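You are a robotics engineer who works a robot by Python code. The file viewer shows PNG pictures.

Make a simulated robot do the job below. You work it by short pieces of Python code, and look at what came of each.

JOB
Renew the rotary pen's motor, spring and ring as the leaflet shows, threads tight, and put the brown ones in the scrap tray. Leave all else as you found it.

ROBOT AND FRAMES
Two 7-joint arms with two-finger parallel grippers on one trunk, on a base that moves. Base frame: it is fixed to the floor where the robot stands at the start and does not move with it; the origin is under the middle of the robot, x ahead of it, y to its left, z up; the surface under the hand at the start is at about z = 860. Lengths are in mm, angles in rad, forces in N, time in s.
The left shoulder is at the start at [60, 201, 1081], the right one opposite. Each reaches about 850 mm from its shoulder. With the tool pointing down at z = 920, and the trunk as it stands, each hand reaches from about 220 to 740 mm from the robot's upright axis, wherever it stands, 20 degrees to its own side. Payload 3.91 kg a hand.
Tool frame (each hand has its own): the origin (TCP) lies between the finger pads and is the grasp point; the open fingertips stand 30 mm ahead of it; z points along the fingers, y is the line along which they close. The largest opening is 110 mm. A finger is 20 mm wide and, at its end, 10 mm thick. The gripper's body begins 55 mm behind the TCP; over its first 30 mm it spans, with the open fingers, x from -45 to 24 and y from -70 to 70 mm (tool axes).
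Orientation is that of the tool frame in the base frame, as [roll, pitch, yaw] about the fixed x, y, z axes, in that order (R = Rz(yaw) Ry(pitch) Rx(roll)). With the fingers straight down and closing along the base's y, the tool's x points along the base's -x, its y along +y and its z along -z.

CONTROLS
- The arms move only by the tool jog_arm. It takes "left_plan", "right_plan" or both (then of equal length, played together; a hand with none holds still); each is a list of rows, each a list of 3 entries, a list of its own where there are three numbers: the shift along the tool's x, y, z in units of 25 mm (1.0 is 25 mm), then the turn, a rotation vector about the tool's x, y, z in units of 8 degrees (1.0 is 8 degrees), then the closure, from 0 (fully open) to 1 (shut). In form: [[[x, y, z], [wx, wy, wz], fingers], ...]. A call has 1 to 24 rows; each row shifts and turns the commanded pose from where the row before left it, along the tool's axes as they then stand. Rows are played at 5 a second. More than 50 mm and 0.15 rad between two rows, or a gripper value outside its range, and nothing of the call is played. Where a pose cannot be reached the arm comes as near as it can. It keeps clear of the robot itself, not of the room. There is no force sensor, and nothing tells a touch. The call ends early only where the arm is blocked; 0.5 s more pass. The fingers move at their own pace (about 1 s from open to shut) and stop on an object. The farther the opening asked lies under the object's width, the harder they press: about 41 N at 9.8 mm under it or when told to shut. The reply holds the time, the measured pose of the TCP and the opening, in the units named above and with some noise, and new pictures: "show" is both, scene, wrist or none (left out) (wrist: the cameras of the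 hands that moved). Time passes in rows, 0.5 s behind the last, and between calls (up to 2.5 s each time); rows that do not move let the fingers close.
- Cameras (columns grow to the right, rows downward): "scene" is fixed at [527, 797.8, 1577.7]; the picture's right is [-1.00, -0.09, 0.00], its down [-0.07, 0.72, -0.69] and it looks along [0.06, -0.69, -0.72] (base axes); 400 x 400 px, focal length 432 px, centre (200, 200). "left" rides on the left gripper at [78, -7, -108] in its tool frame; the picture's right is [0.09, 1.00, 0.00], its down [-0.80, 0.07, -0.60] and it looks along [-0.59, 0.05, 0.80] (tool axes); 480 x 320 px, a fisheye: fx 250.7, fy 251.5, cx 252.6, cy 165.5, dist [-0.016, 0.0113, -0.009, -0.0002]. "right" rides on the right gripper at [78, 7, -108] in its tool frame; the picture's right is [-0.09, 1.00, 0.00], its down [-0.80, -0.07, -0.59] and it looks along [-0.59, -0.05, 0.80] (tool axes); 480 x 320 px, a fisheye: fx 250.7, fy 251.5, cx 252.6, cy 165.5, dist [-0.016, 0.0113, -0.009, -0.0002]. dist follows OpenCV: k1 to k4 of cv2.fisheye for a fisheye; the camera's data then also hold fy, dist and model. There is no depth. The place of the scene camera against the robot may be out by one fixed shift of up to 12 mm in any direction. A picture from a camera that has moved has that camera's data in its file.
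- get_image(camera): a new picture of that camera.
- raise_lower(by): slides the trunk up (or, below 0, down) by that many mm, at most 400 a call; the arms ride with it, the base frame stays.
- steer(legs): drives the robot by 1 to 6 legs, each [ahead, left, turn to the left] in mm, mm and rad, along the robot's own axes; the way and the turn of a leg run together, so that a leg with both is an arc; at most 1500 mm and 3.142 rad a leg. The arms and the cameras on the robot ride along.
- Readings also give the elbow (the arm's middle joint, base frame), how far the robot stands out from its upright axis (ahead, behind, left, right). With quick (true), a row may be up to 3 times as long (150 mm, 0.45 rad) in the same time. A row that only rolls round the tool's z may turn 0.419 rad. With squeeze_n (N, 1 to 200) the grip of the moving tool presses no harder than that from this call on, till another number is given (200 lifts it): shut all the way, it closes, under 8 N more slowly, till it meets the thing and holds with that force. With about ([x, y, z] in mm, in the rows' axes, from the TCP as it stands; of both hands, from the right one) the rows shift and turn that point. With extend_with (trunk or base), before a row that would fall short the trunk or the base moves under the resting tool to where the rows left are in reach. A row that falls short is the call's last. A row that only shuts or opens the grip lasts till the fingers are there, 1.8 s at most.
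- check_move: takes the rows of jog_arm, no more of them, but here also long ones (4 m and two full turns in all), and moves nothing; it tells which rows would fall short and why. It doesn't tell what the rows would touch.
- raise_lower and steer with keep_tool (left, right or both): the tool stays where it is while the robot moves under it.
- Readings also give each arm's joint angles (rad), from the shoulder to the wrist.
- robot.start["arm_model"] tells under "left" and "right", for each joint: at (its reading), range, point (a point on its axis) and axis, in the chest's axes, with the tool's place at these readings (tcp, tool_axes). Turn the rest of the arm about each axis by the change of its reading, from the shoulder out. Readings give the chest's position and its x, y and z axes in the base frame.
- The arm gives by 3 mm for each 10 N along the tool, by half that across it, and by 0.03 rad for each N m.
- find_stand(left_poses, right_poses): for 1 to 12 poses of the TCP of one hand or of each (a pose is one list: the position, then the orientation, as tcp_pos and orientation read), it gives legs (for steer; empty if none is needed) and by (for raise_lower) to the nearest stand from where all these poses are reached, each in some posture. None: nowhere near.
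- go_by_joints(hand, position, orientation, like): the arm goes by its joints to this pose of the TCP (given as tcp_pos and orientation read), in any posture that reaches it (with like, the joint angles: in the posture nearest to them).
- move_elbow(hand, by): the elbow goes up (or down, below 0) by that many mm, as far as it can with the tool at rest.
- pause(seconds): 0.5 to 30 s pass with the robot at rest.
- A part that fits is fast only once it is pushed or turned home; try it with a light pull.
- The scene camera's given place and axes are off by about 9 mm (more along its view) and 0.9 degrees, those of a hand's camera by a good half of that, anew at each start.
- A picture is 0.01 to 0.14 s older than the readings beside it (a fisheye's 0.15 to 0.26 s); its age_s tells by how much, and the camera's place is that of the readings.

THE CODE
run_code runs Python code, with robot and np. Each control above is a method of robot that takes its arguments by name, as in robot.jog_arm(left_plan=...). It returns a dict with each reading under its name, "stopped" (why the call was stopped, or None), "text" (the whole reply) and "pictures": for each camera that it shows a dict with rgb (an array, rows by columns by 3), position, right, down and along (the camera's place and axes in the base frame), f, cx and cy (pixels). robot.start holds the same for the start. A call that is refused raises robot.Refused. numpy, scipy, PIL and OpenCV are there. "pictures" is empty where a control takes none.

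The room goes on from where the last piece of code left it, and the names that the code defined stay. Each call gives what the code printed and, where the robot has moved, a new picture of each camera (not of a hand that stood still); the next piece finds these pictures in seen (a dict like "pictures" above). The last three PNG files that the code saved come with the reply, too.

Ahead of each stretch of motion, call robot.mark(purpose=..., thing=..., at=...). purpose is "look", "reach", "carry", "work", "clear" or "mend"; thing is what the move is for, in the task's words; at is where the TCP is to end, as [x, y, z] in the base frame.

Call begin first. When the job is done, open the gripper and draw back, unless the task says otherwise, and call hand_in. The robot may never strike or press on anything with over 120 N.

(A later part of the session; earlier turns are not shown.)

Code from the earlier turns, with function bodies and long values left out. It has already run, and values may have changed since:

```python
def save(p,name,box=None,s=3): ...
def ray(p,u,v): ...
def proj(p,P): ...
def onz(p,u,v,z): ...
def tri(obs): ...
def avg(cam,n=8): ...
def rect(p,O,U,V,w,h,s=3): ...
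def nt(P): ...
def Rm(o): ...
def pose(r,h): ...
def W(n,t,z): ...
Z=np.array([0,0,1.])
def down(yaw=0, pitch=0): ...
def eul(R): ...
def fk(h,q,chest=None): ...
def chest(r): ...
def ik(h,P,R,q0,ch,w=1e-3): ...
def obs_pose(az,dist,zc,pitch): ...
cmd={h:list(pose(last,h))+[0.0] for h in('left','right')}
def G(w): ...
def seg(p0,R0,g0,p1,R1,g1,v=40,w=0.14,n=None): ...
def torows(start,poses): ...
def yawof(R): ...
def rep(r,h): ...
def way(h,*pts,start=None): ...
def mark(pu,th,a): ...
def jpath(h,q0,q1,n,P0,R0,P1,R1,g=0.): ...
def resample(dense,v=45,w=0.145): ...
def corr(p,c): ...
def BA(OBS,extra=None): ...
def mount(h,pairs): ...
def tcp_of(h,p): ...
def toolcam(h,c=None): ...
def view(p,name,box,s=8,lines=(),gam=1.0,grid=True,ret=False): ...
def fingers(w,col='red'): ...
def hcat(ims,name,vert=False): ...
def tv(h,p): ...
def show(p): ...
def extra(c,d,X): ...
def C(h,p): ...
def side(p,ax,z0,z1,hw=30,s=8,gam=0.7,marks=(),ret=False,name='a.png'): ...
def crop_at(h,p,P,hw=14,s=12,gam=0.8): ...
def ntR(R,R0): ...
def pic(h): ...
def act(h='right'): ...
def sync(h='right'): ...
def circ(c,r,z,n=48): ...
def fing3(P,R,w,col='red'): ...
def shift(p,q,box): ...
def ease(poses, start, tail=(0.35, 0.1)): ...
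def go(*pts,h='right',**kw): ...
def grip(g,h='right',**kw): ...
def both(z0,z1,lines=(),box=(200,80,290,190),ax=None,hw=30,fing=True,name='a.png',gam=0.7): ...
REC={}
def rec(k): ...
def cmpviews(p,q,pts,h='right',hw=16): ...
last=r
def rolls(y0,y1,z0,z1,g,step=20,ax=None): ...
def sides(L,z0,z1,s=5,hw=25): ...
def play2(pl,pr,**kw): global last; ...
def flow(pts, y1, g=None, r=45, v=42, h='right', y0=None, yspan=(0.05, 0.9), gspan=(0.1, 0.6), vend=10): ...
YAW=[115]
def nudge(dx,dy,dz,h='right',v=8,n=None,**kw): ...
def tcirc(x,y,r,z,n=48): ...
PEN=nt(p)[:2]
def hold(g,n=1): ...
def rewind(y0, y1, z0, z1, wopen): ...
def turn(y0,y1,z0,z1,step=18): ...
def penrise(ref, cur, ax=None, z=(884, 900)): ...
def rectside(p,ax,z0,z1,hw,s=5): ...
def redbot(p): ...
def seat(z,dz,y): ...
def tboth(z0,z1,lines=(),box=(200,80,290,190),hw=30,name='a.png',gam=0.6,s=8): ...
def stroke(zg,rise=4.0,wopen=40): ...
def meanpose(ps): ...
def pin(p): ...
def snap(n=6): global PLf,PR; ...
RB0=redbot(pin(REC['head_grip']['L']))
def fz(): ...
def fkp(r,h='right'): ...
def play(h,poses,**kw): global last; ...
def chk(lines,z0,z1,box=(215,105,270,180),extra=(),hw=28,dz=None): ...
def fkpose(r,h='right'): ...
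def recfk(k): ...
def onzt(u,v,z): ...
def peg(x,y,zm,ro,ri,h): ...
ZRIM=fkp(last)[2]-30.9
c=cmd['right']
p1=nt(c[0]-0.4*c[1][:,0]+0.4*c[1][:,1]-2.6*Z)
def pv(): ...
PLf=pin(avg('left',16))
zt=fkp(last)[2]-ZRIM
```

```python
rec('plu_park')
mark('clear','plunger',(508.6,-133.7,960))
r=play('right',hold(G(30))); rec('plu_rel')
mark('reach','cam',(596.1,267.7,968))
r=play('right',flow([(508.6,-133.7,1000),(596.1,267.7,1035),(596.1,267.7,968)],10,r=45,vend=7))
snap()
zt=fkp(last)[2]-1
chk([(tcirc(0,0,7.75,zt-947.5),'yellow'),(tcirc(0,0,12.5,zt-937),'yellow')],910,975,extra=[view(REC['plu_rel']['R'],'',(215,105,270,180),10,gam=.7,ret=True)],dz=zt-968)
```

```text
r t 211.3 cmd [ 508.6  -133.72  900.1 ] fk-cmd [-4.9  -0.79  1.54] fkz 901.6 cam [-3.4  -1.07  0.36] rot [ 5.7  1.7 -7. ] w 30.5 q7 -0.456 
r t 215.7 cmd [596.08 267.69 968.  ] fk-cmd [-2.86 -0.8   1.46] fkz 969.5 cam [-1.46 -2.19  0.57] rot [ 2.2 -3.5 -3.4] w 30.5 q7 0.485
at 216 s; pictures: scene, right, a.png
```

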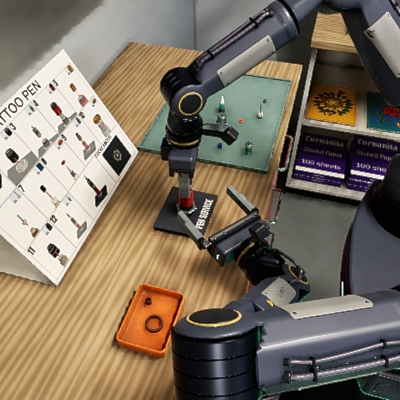

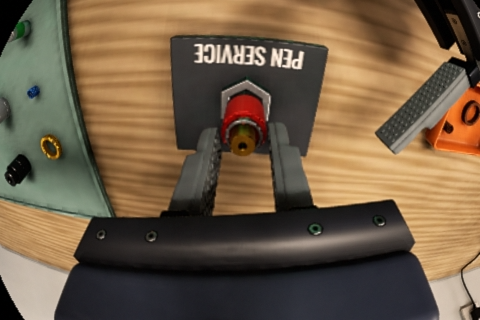

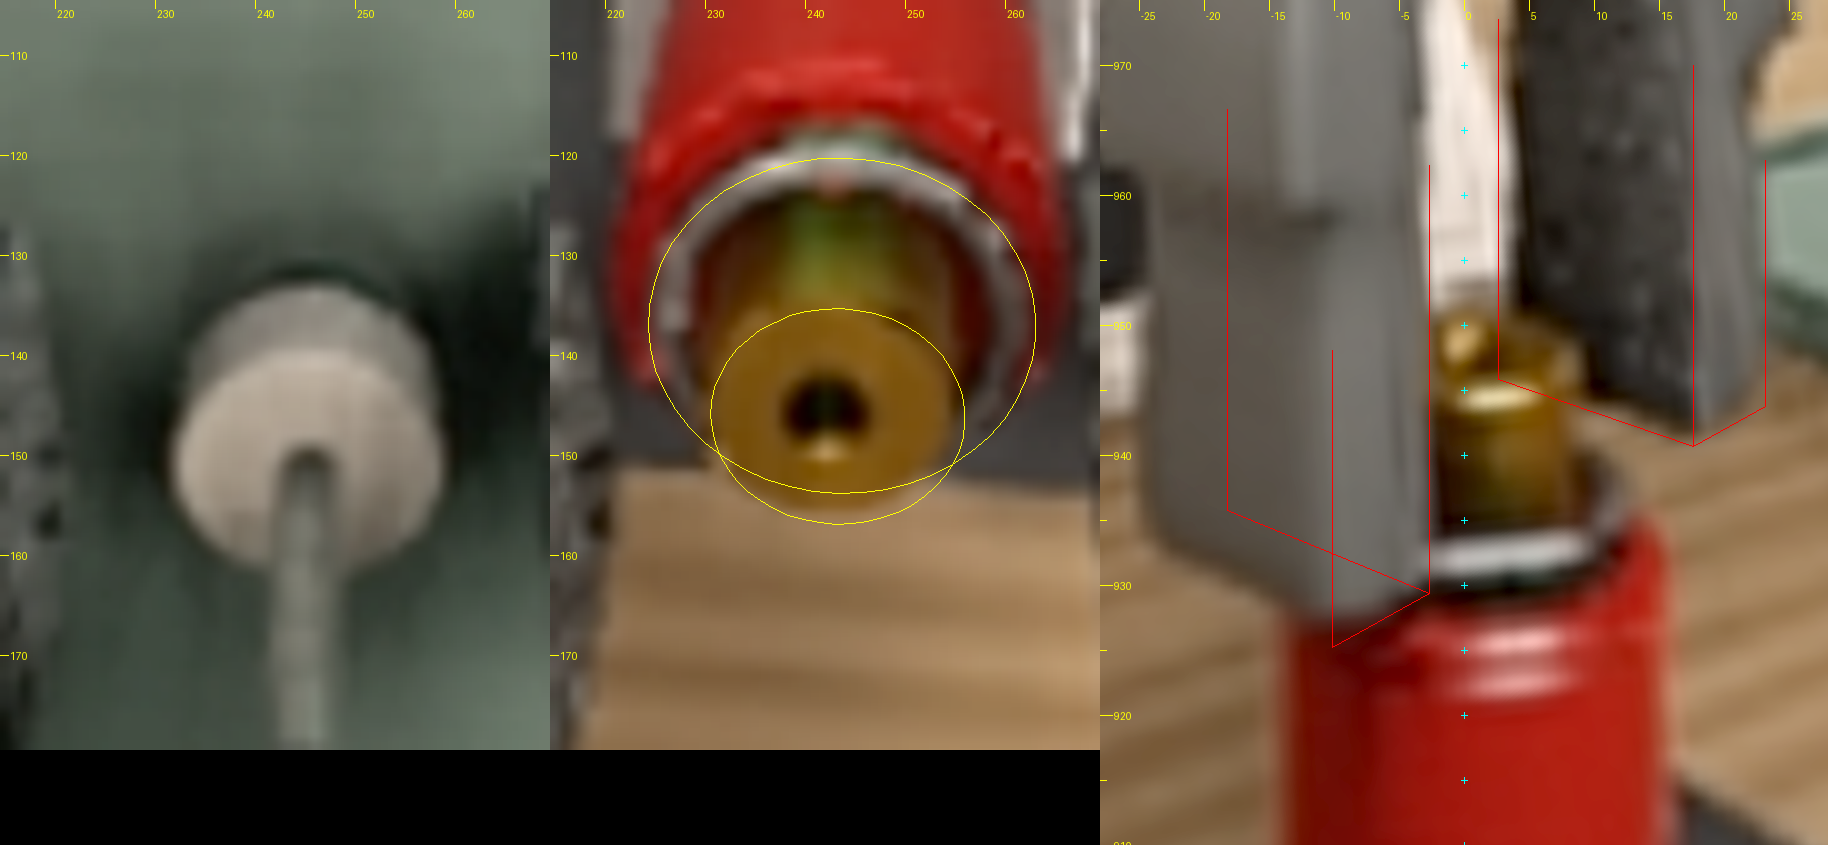

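```python
c=cmd['right']; p=c[0]-0.4*c[1][:,1]
mark('work','cam',(596.1,267.3,990))
r=play('right',[(p,c[1],c[2]),(p,c[1],1.0)],squeeze_n=30); rec('cam_grip')
r=go(dict(d=(0,0,4.5),n=2)); rec('cam_mid'); print(redbot(PLf)-RB0)
hcat([side(C('left',x),PEN,880,965,18,10,0.7,ret=True) for x in(REC['cam_grip']['L'],PLf)]+[view(x,'',(222,105,266,180),10,gam=.7,ret=True) for x in(REC['cam_grip']['R'],PR)],'a.png')
```

```text
r t 217.2 cmd [596.15 267.3  968.  ] fk-cmd [-2.11 -1.58  2.36] fkz 970.4 cam [ 0.72 -1.86  0.8 ] rot [ 1.7 -1.2 -5.3] w 14.7 q7 0.482 
r t 218.1 cmd [596.15 267.3  972.5 ] fk-cmd [-3.33 -0.76  1.79] fkz 974.3 cam [0.19 0.28 0.6 ] rot [ 2.9 -0.1 -5.2] w 14.7 q7 0.482 
0.3244952760636579
at 218 s; pictures: scene, right, a.png
```

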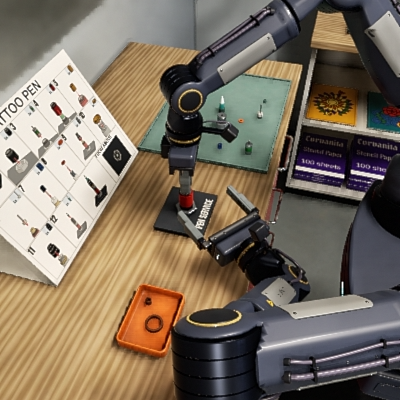

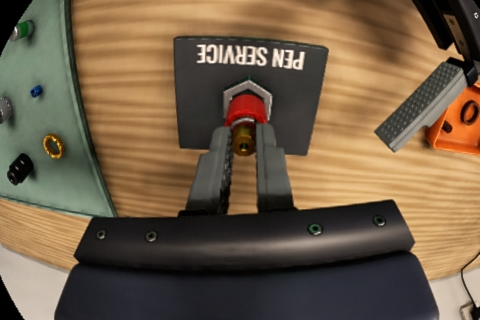

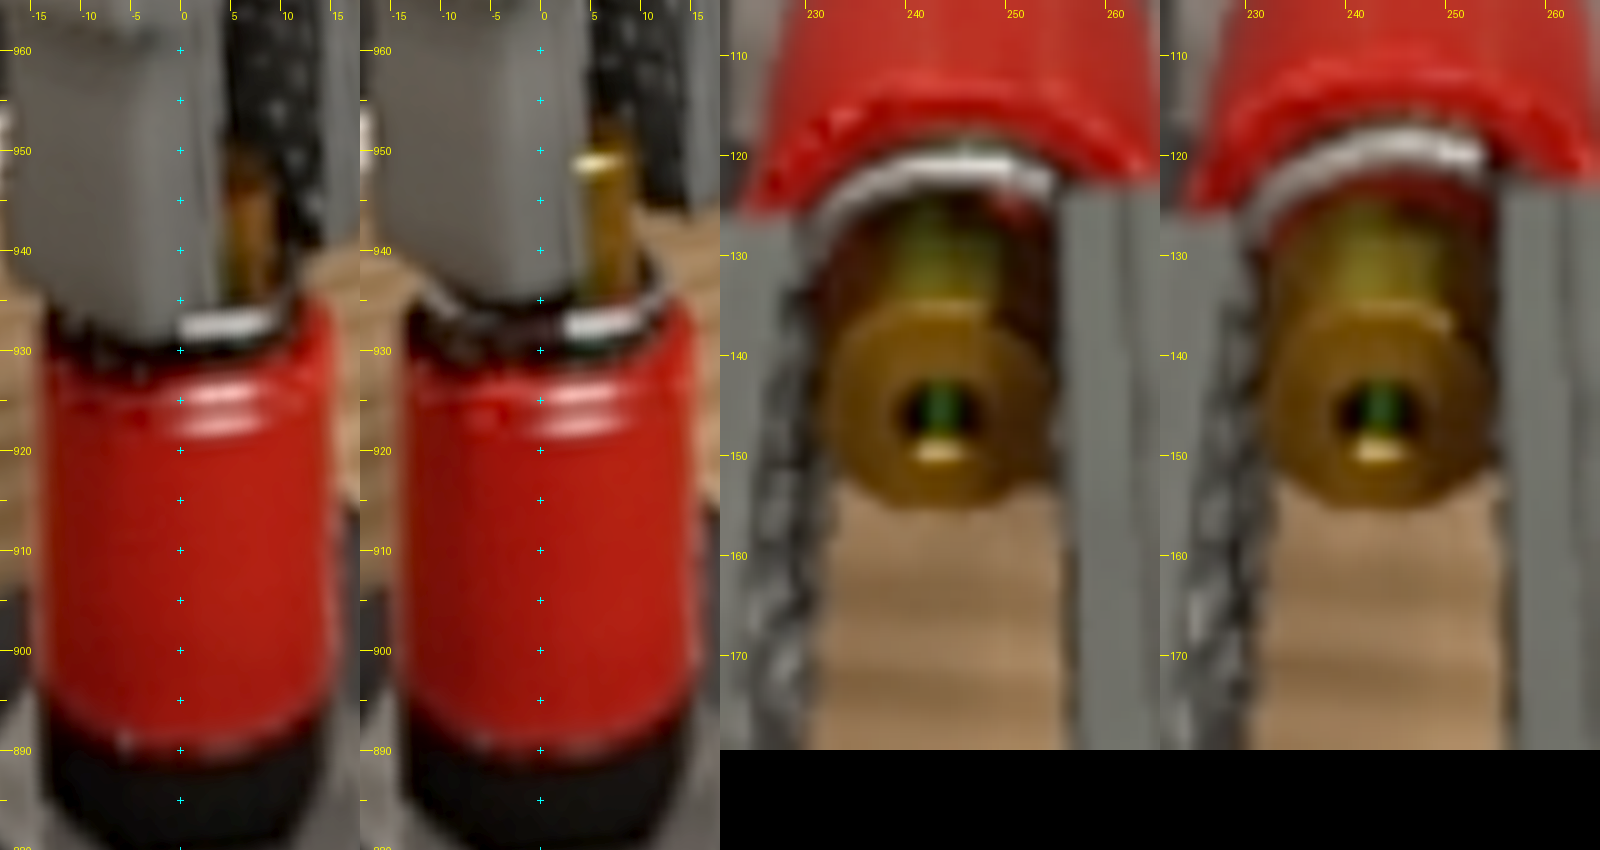

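```python
mark('carry','cam',(596.1,267.3,1005))
r=go(dict(d=(0,0,12),v=6)); rec('cam_out')
r=go(dict(d=(0,0,26),R=down(-14),v=10)); YAW[0]=-14; rec('cam_look')
PLf=pin(avg('left',20))
hcat([side(C('left',REC['cam_out']['L']),PEN,920,1000,17,11,0.6,ret=True),side(C('left',PLf),PEN,920,1000,17,11,0.6,ret=True),view(REC['cam_out']['R'],'',(222,95,266,170),12,gam=.6,ret=True),view(PR,'',(222,90,266,165),12,gam=.6,ret=True)],'a.png')
```

```text
r t 219.0 cmd [596.15 267.3  984.5 ] fk-cmd [-2.7  -1.25  2.33] fkz 986.8 cam [-0.88 -1.6   0.61] rot [ 2.2 -1.1 -5.5] w 14.7 q7 0.475 
r t 220.2 cmd [ 596.15  267.3  1010.5 ] fk-cmd [-2.63 -1.84  1.95] fkz 1012.5 cam [ 0.4  -2.74  0.67] rot [ 0.7 -3.8 -3.1] w 14.7 q7 0.838
at 220 s; pictures: scene, right, a.png
```

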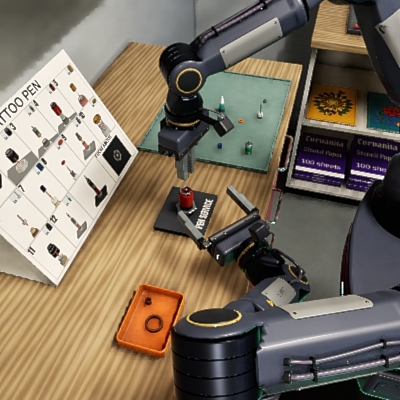

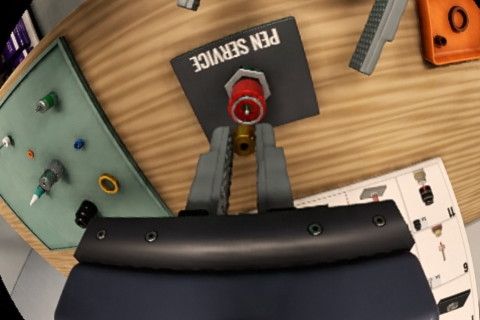

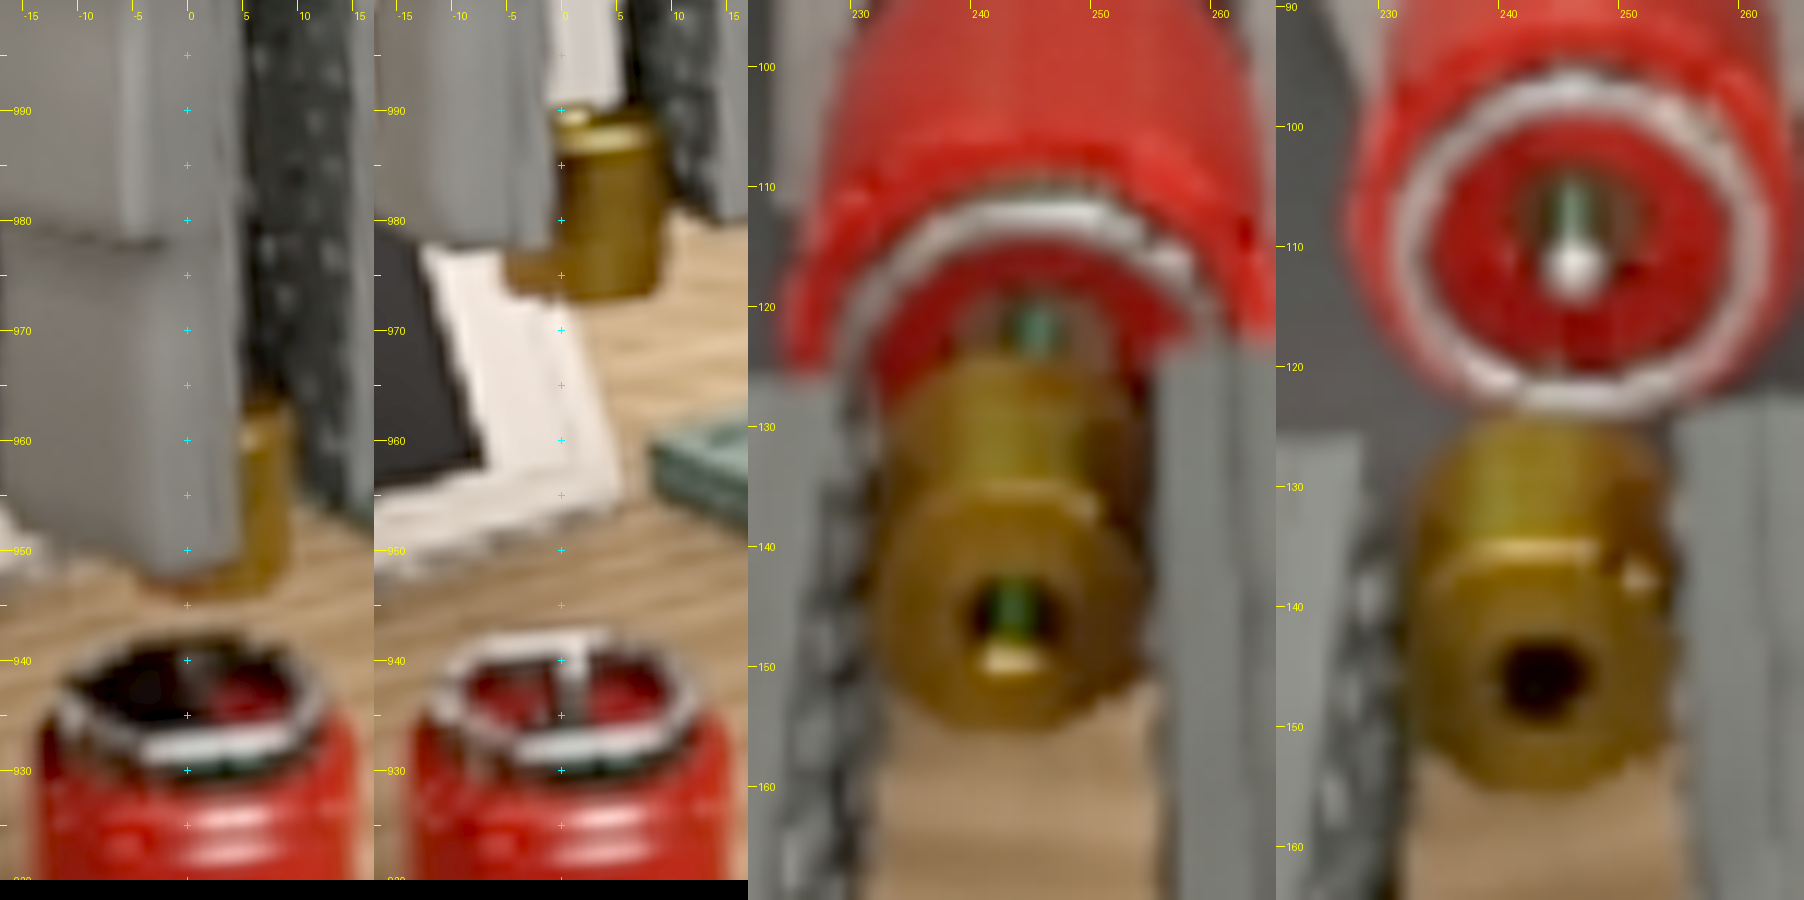

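```python
mark('carry','cam',(553,-18,902))
r=play('right',flow([(590,200,1020),(553,-18,975),(553,-18,901)],10,r=55,vend=5))
rec('cam_park')
hcat([view(REC['cam_look']['R'],'',(215,105,270,170),11,gam=.6,ret=True),view(PR,'',(215,105,270,170),11,gam=.6,ret=True),side(C('left',PLf),(551,-19),855,915,20,12,0.9,ret=True)],'a.png')
```

```text
r t 223.1 cmd [552.98 -18.   901.  ] fk-cmd [-3.04 -2.12  3.5 ] fkz 904.5 cam [-2.36 -2.58  3.02] rot [ 0.8 -3.8 -7.3] w 14.7 q7 -0.108
at 223 s; pictures: scene, right, a.png
```

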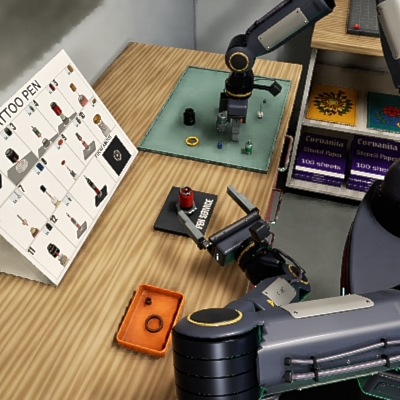

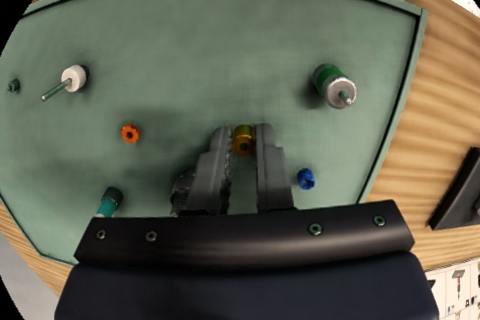

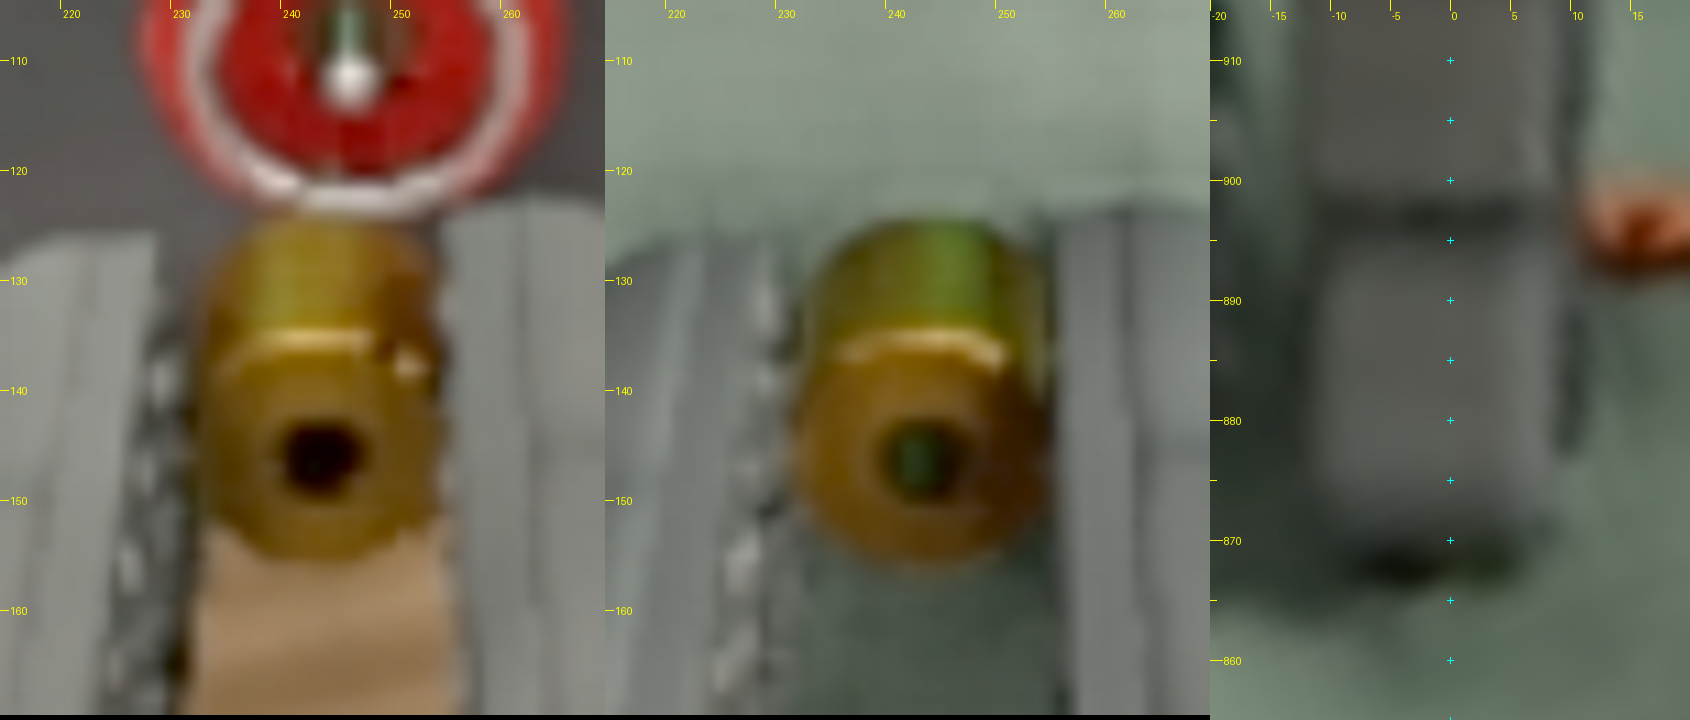

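```python
mark('clear','cam',(553,-18,950))
c=cmd['right']; r=play('right',[(c[0]-0.7*Z,c[1],1.0),(c[0]-0.7*Z,c[1],G(28))]); rec('cam_rel')
mark('reach','red housing',(*PEN,940))
pr=flow([(553,-18,1030),(*PEN,1035),(*PEN,940)],-150,g=G(44),r=45,yspan=(0.12,0.85),gspan=(0.25,0),vend=7)
r=play('right',pr,squeeze_n=200)
snap()
zt=fkp(last)[2]-1
chk([(tcirc(0,0,15,zt-932),'yellow'),(tcirc(0,0,12.5,zt-937),'yellow')],880,950,box=(210,110,280,195),extra=[view(REC['cam_rel']['R'],'',(220,105,266,180),10,gam=.7,ret=True)],dz=zt-940)
```

```text
r t 224.2 cmd [552.98 -18.   900.3 ] fk-cmd [-4.38 -1.58  0.8 ] fkz 901.1 cam [-1.33 -2.5  -0.91] rot [ 1.  -1.6 -6.7] w 27.6 q7 -0.106 
r t 229.4 cmd [596.55 267.56 961.03] fk-cmd [-2.05 -1.06  1.02] fkz 962.0 cam [-0.81 -0.36  0.23] rot [ -0.8  -2.7 -10.5] w 43.8 q7 2.934 
r t 230.5 cmd [596.55 267.56 940.  ] fk-cmd [-2.51 -1.21  1.32] fkz 941.3 cam [-0.88  0.15 -1.09] rot [-2.4 -2.9 -8.5] w 43.8 q7 2.855
at 231 s; pictures: scene, right, a.png
```

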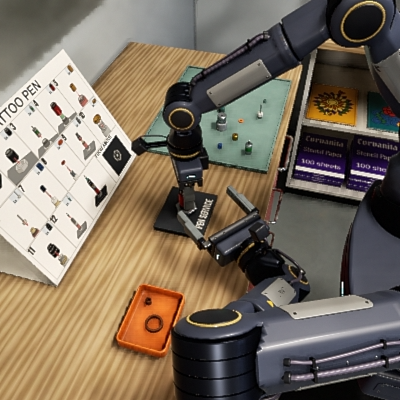

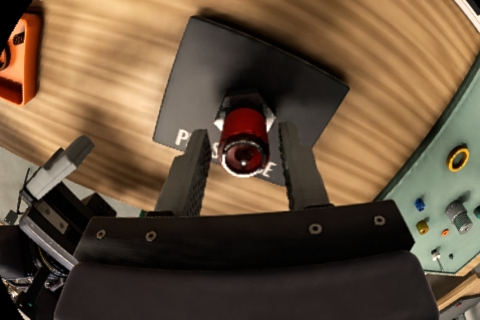

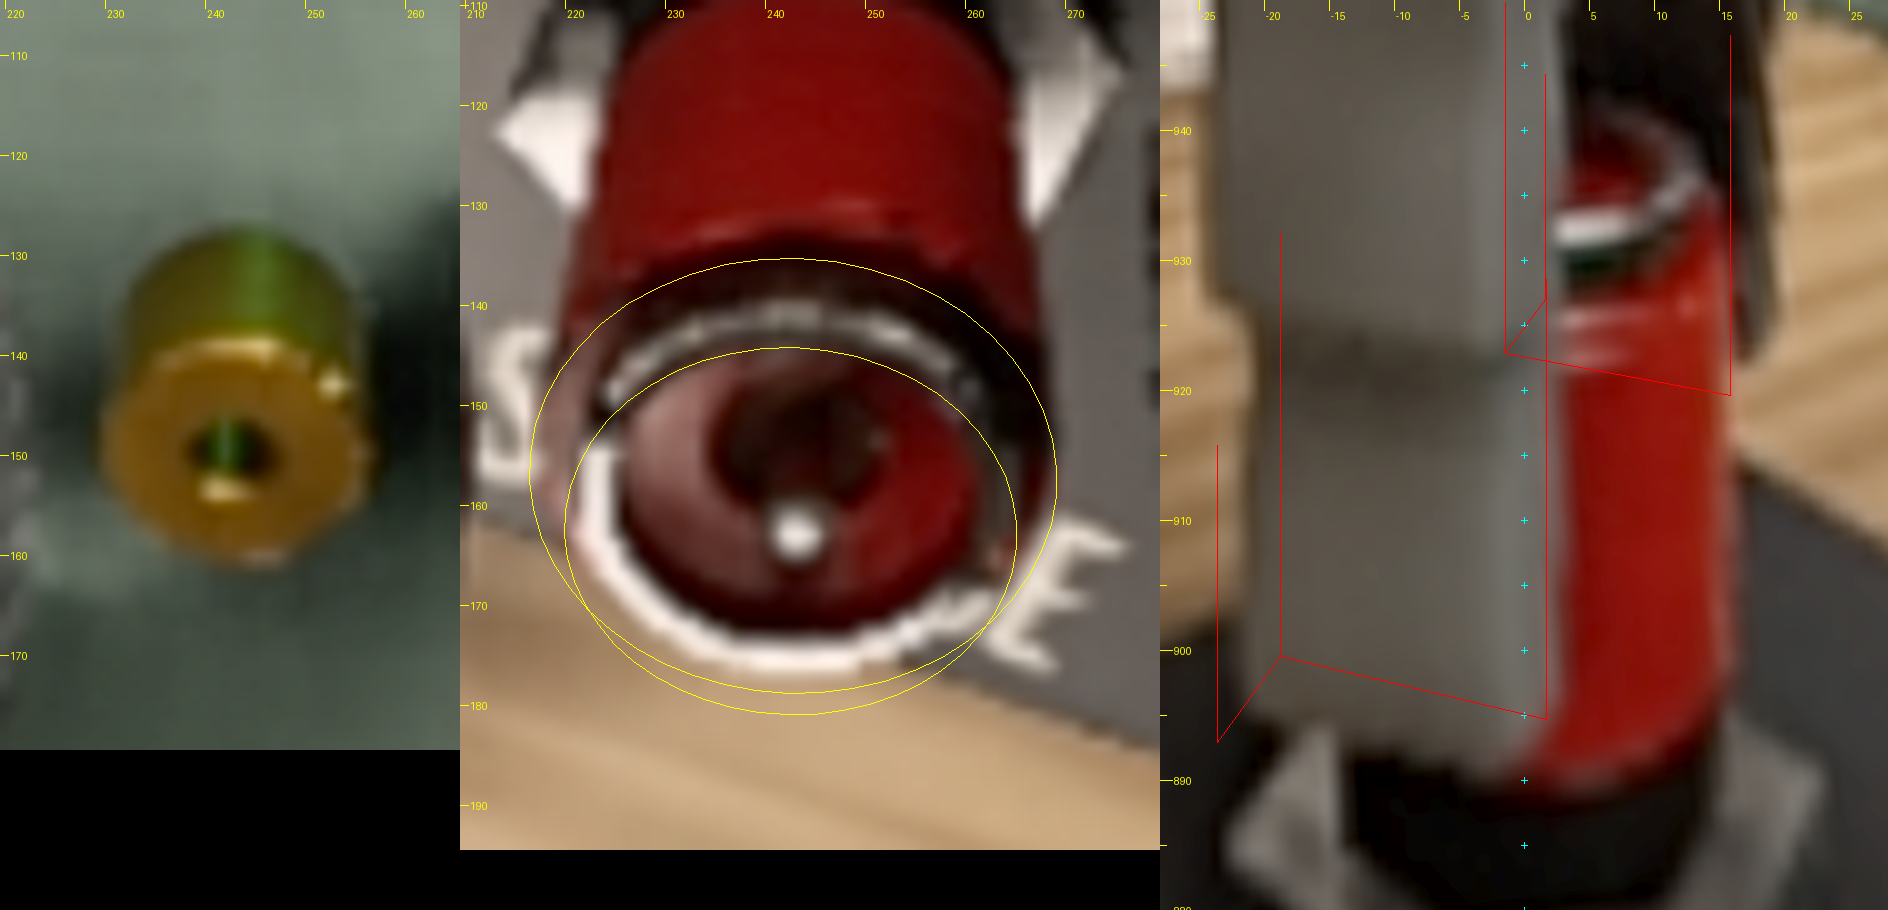

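```python
PEN0=PEN.copy()
c=cmd['right']; p=c[0]+0.7*c[1][:,0]; PEN=nt(p)[:2]; print(PEN)
mark('work','red housing',(*PEN,942))
r=play('right',[(p,c[1],c[2]),(p,c[1],1.0)]); rec('red_grip')
r=play('right',turn(-150,205,940,941.5,step=18))
snap(); print(redbot(PLf)-RB0)
hcat([side(C('left',x),PEN0,872,945,22,12,0.45,ret=True) for x in(REC['red_grip']['L'],PLf)]+[view(PR,'',(210,100,280,195),9,gam=.6,ret=True)],'a.png')
```

```text
[597.15 267.91]
r t 231.7 cmd [597.15 267.91 940.  ] fk-cmd [-2.17 -0.68  1.67] fkz 941.7 cam [-0.59  0.14  1.66] rot [-2.3 -0.2 -9.3] w 29.3 q7 2.857 
r t 236.4 cmd [597.14 267.91 941.5 ] fk-cmd [-2.48 -0.96  1.81] fkz 943.3 cam [-1.06 -0.24  0.  ] rot [ 3.  -1.4 -5.4] w 29.3 q7 -2.646 
3.8907424453645945
at 236 s; pictures: scene, right, a.png
```

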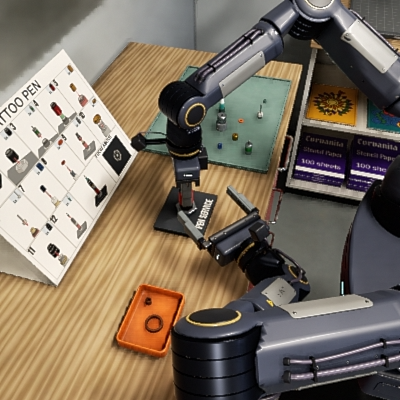

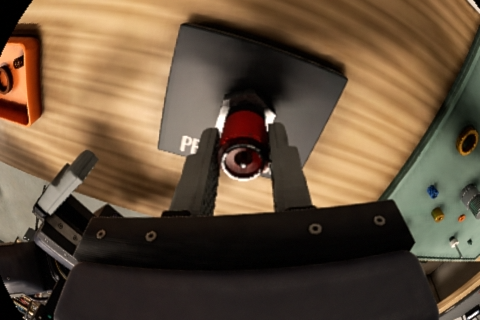

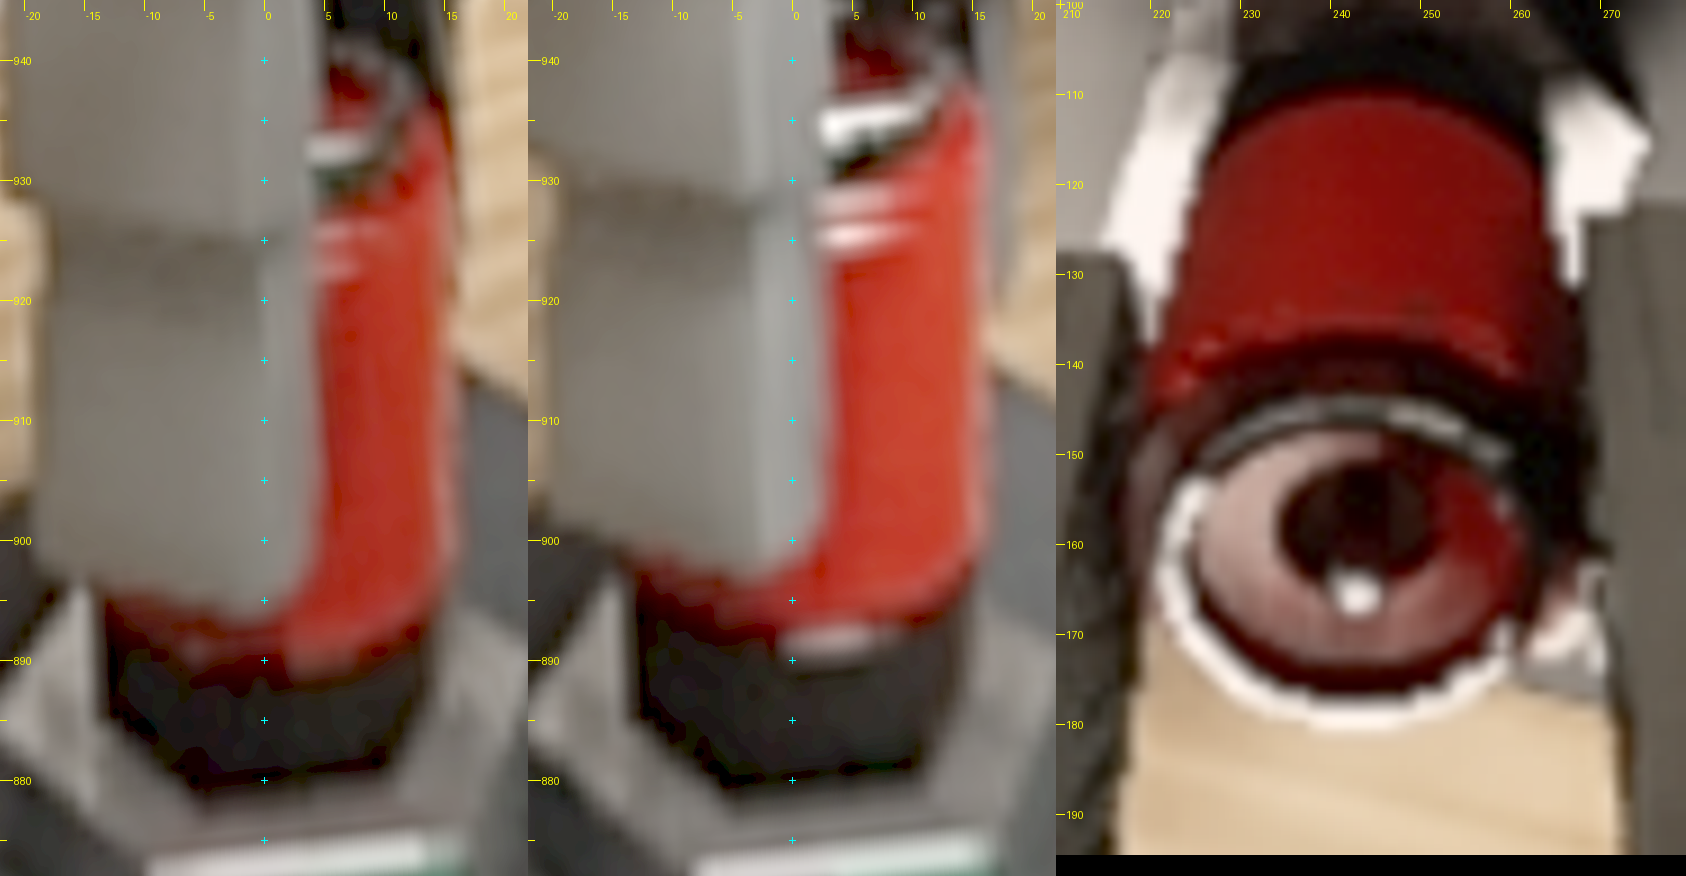

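```python
def stroke2(dz,zg,rise,wopen=40):
    z=nt(cmd['right'][0])[2]
    r=play('right',seat(z,dz,205)[1:]+rewind(205,-150,z-dz,zg,wopen))
    snap(4); b=(PR,PLf)
    r=play('right',turn(-150,205,zg,zg+rise,step=21)); snap(4); return b,(PR,PLf)
S2=stroke2(1.8,940.7,0.8); S3=stroke2(1.2,941.4,0.8)
hcat([side(C('left',x),PEN0,872,945,22,10,0.45,ret=True) for x in(REC['red_grip']['L'],S2[0][1],S3[0][1],PLf)],'a.png')
hcat([view(x,'',(218,130,268,190),9,gam=.6,ret=True) for x in(REC['red_grip']['R'],S2[0][0],S3[0][0],PR)],'b.png')
```

```text
r t 241.6 cmd [597.14 267.91 940.7 ] fk-cmd [-1.3  -1.05  2.94] fkz 943.6 cam [ 0.62 -0.78  2.12] rot [ 6.1 -2.4 -9.2] w 29.3 q7 2.831 
r t 245.6 cmd [597.14 267.91 941.5 ] fk-cmd [-1.92 -0.8   2.72] fkz 944.2 cam [ 0.54 -1.35  1.87] rot [ 1.4 -2.2 -9.6] w 29.4 q7 -2.651 
r t 250.7 cmd [597.14 267.91 941.4 ] fk-cmd [-1.83 -1.    0.86] fkz 942.3 cam [ 0.7  -1.03  2.35] rot [  1.6  -0.4 -11.7] w 29.0 q7 2.824 
r t 254.8 cmd [597.14 267.91 942.2 ] fk-cmd [-2.21 -1.04  2.39] fkz 944.6 cam [-0.53 -1.3   1.5 ] rot [ 1.4 -1.8 -9.5] w 29.0 q7 -2.648
at 255 s; pictures: scene, a.png, b.png
```

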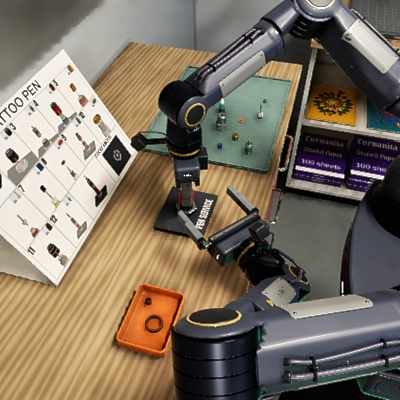

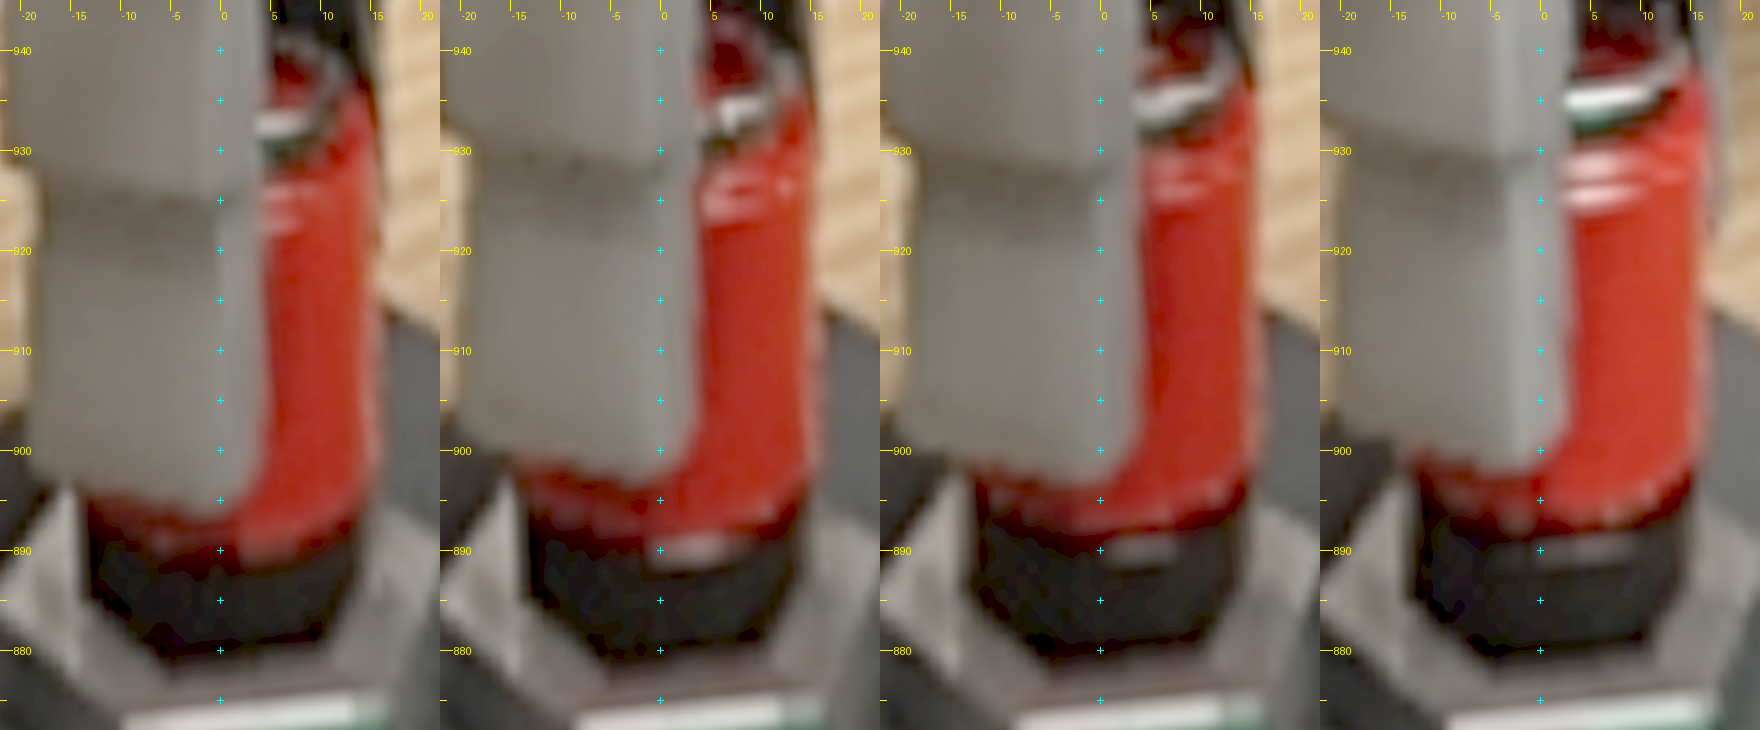

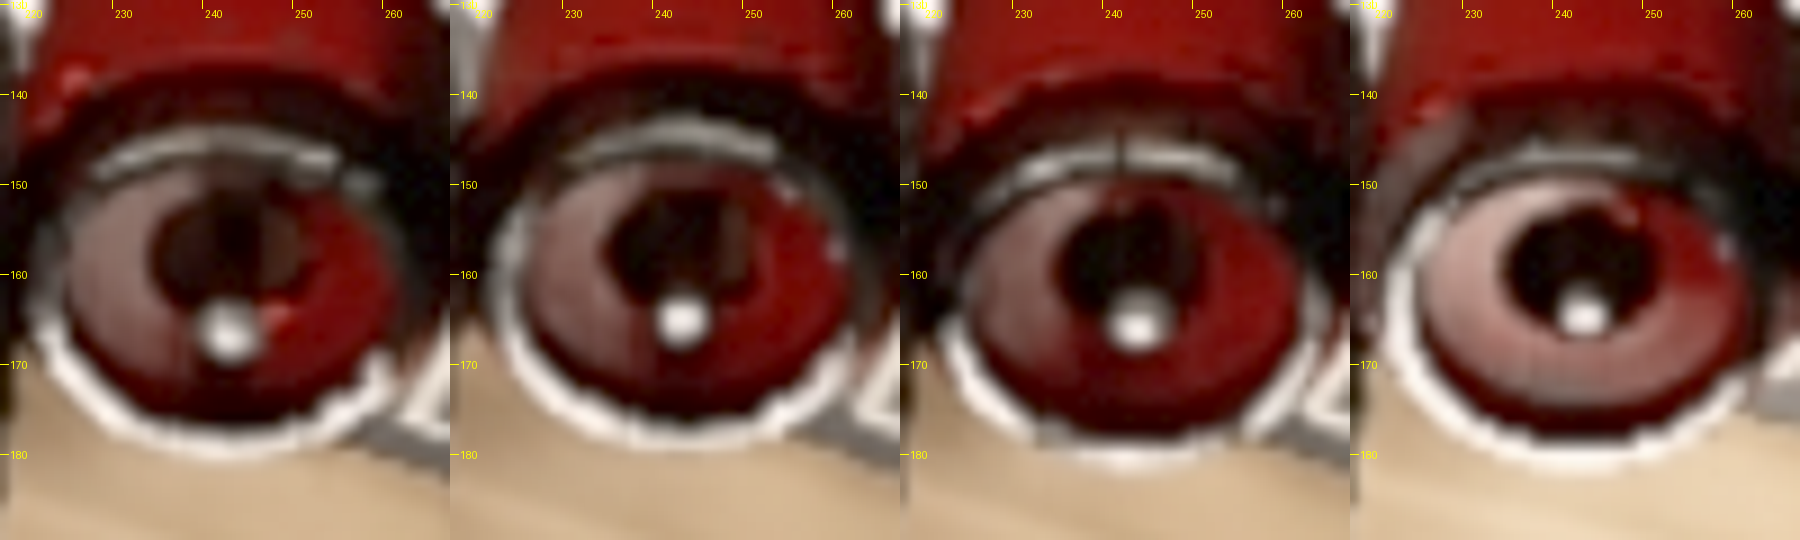

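```python
S4=stroke2(0.6,942.2,4.5)
hcat([side(C('left',x),PEN0,872,945,22,10,0.45,ret=True) for x in(REC['red_grip']['L'],S4[0][1],PLf)]+[view(PR,'',(218,100,268,190),8,gam=.6,ret=True)],'a.png')
```

```text
r t 260.0 cmd [597.14 267.91 942.2 ] fk-cmd [-2.12 -0.57  1.5 ] fkz 943.7 cam [-0.82 -0.56  1.2 ] rot [ 1.4 -6.3 -7.9] w 28.9 q7 2.829 
r t 264.1 cmd [597.14 267.91 946.7 ] fk-cmd [-2.29 -0.81  1.38] fkz 948.1 cam [-0.91 -1.3   0.8 ] rot [ 6.6 -4.8 -8. ] w 28.7 q7 -2.651
at 264 s; pictures: scene, right, a.png
```

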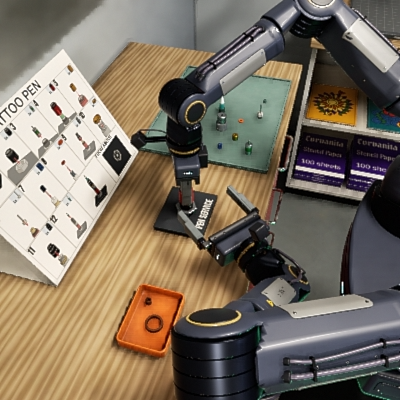

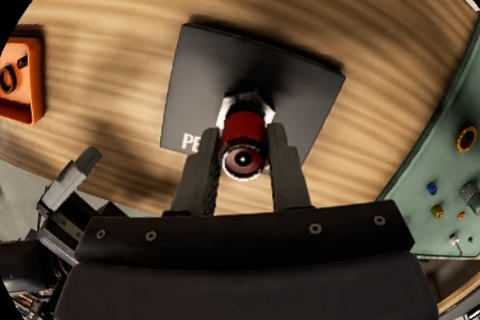

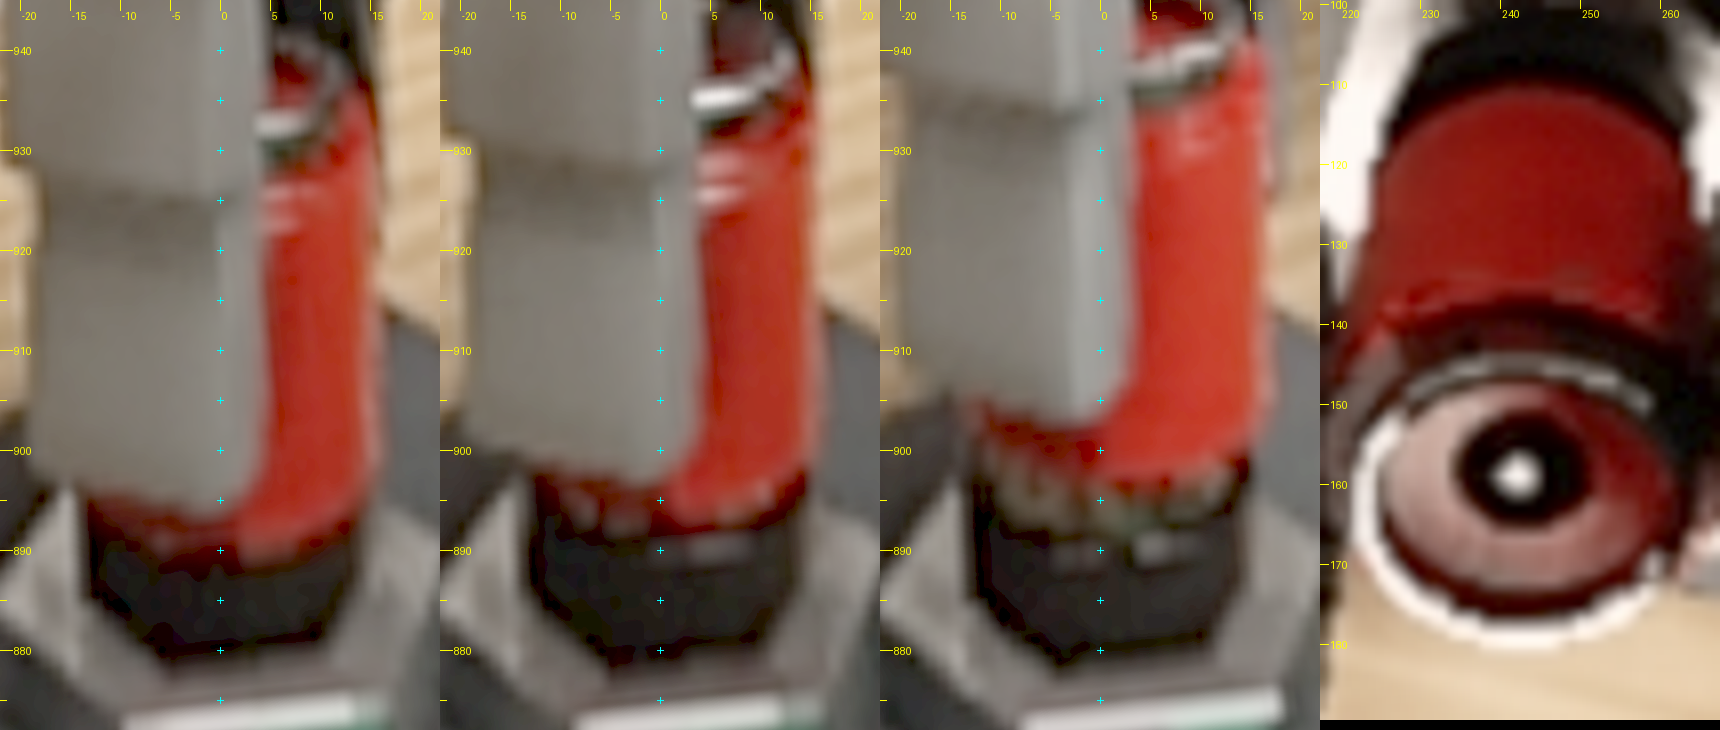

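```python
rec('red_free')
mark('carry','red housing',(*PEN,992))
r=go(dict(d=(0,0,45),v=7)); rec('red_out')
PLf=pin(avg('left',20))
hcat([side(C('left',PLf),PEN0,872,965,24,10,0.55,ret=True),view(PR,'',(210,80,280,190),8,gam=.6,ret=True)],'a.png')
```

```text
r t 266.1 cmd [597.14 267.91 991.7 ] fk-cmd [-2.48 -1.4   0.9 ] fkz 992.6 cam [ 0.33 -1.26 -0.09] rot [  6.3  -3.5 -10.2] w 28.7 q7 -2.681
at 266 s; pictures: scene, right, a.png
```

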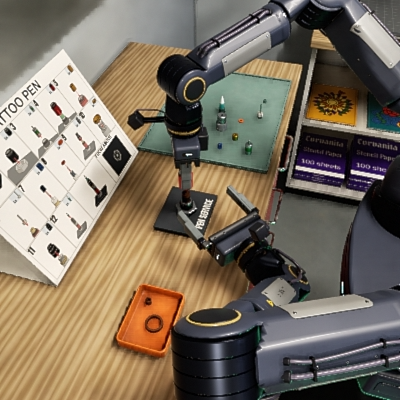

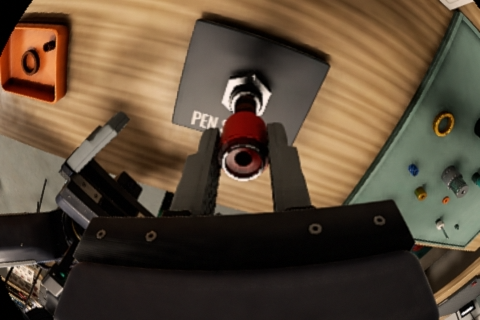

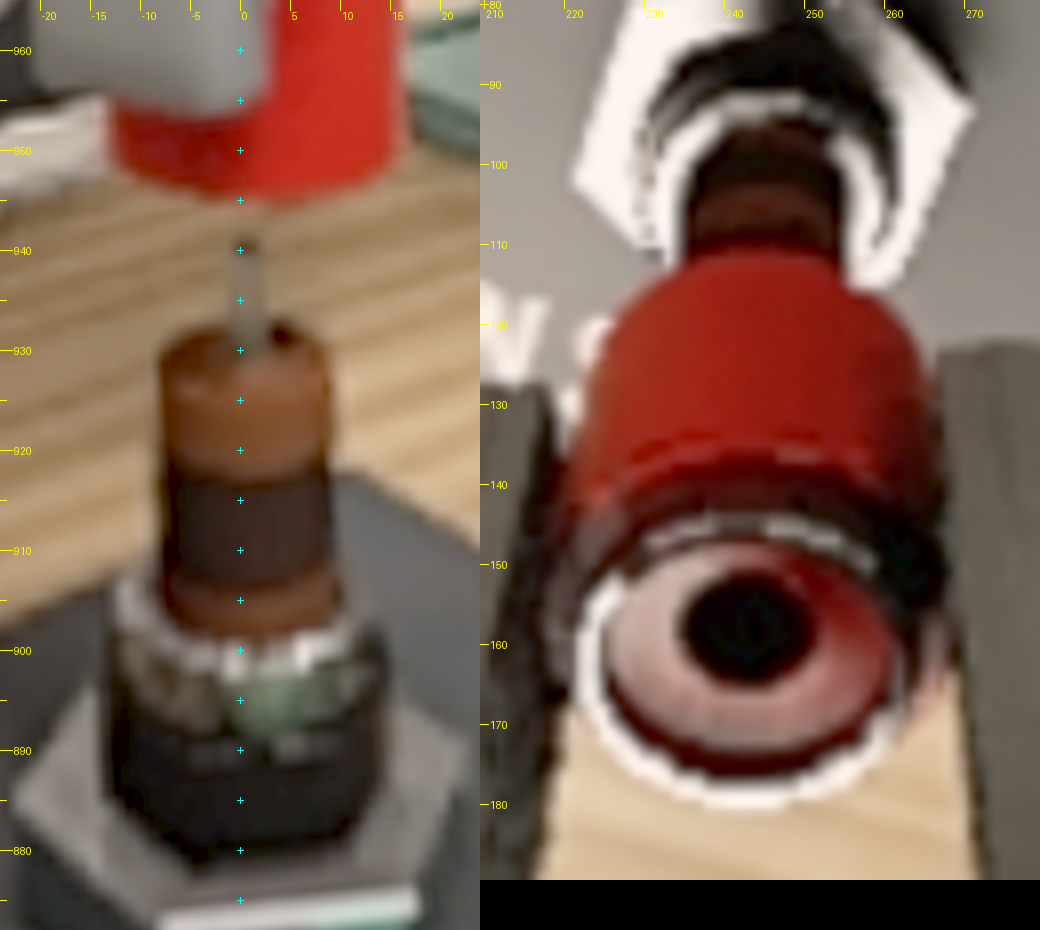

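```python
mark('carry','red housing',(508,-62,908))
r=play('right',flow([(*PEN,1025),(590,200,1030),(508,-62,990),(508,-62,908.3)],110,r=50,vend=5))
rec('red_park')
hcat([view(PR,'',(210,95,280,190),8,gam=.6,ret=True),side(C('left',PLf),(505,-63),855,925,24,10,0.9,ret=True)],'a.png')
```

```text
r t 269.6 cmd [507.98 -62.   908.3 ] fk-cmd [-3.96  0.39  1.66] fkz 910.0 cam [-2.87  0.52  1.07] rot [ -0.1  -2.6 -10.5] w 28.7 q7 -1.794
at 270 s; pictures: scene, right, a.png
```

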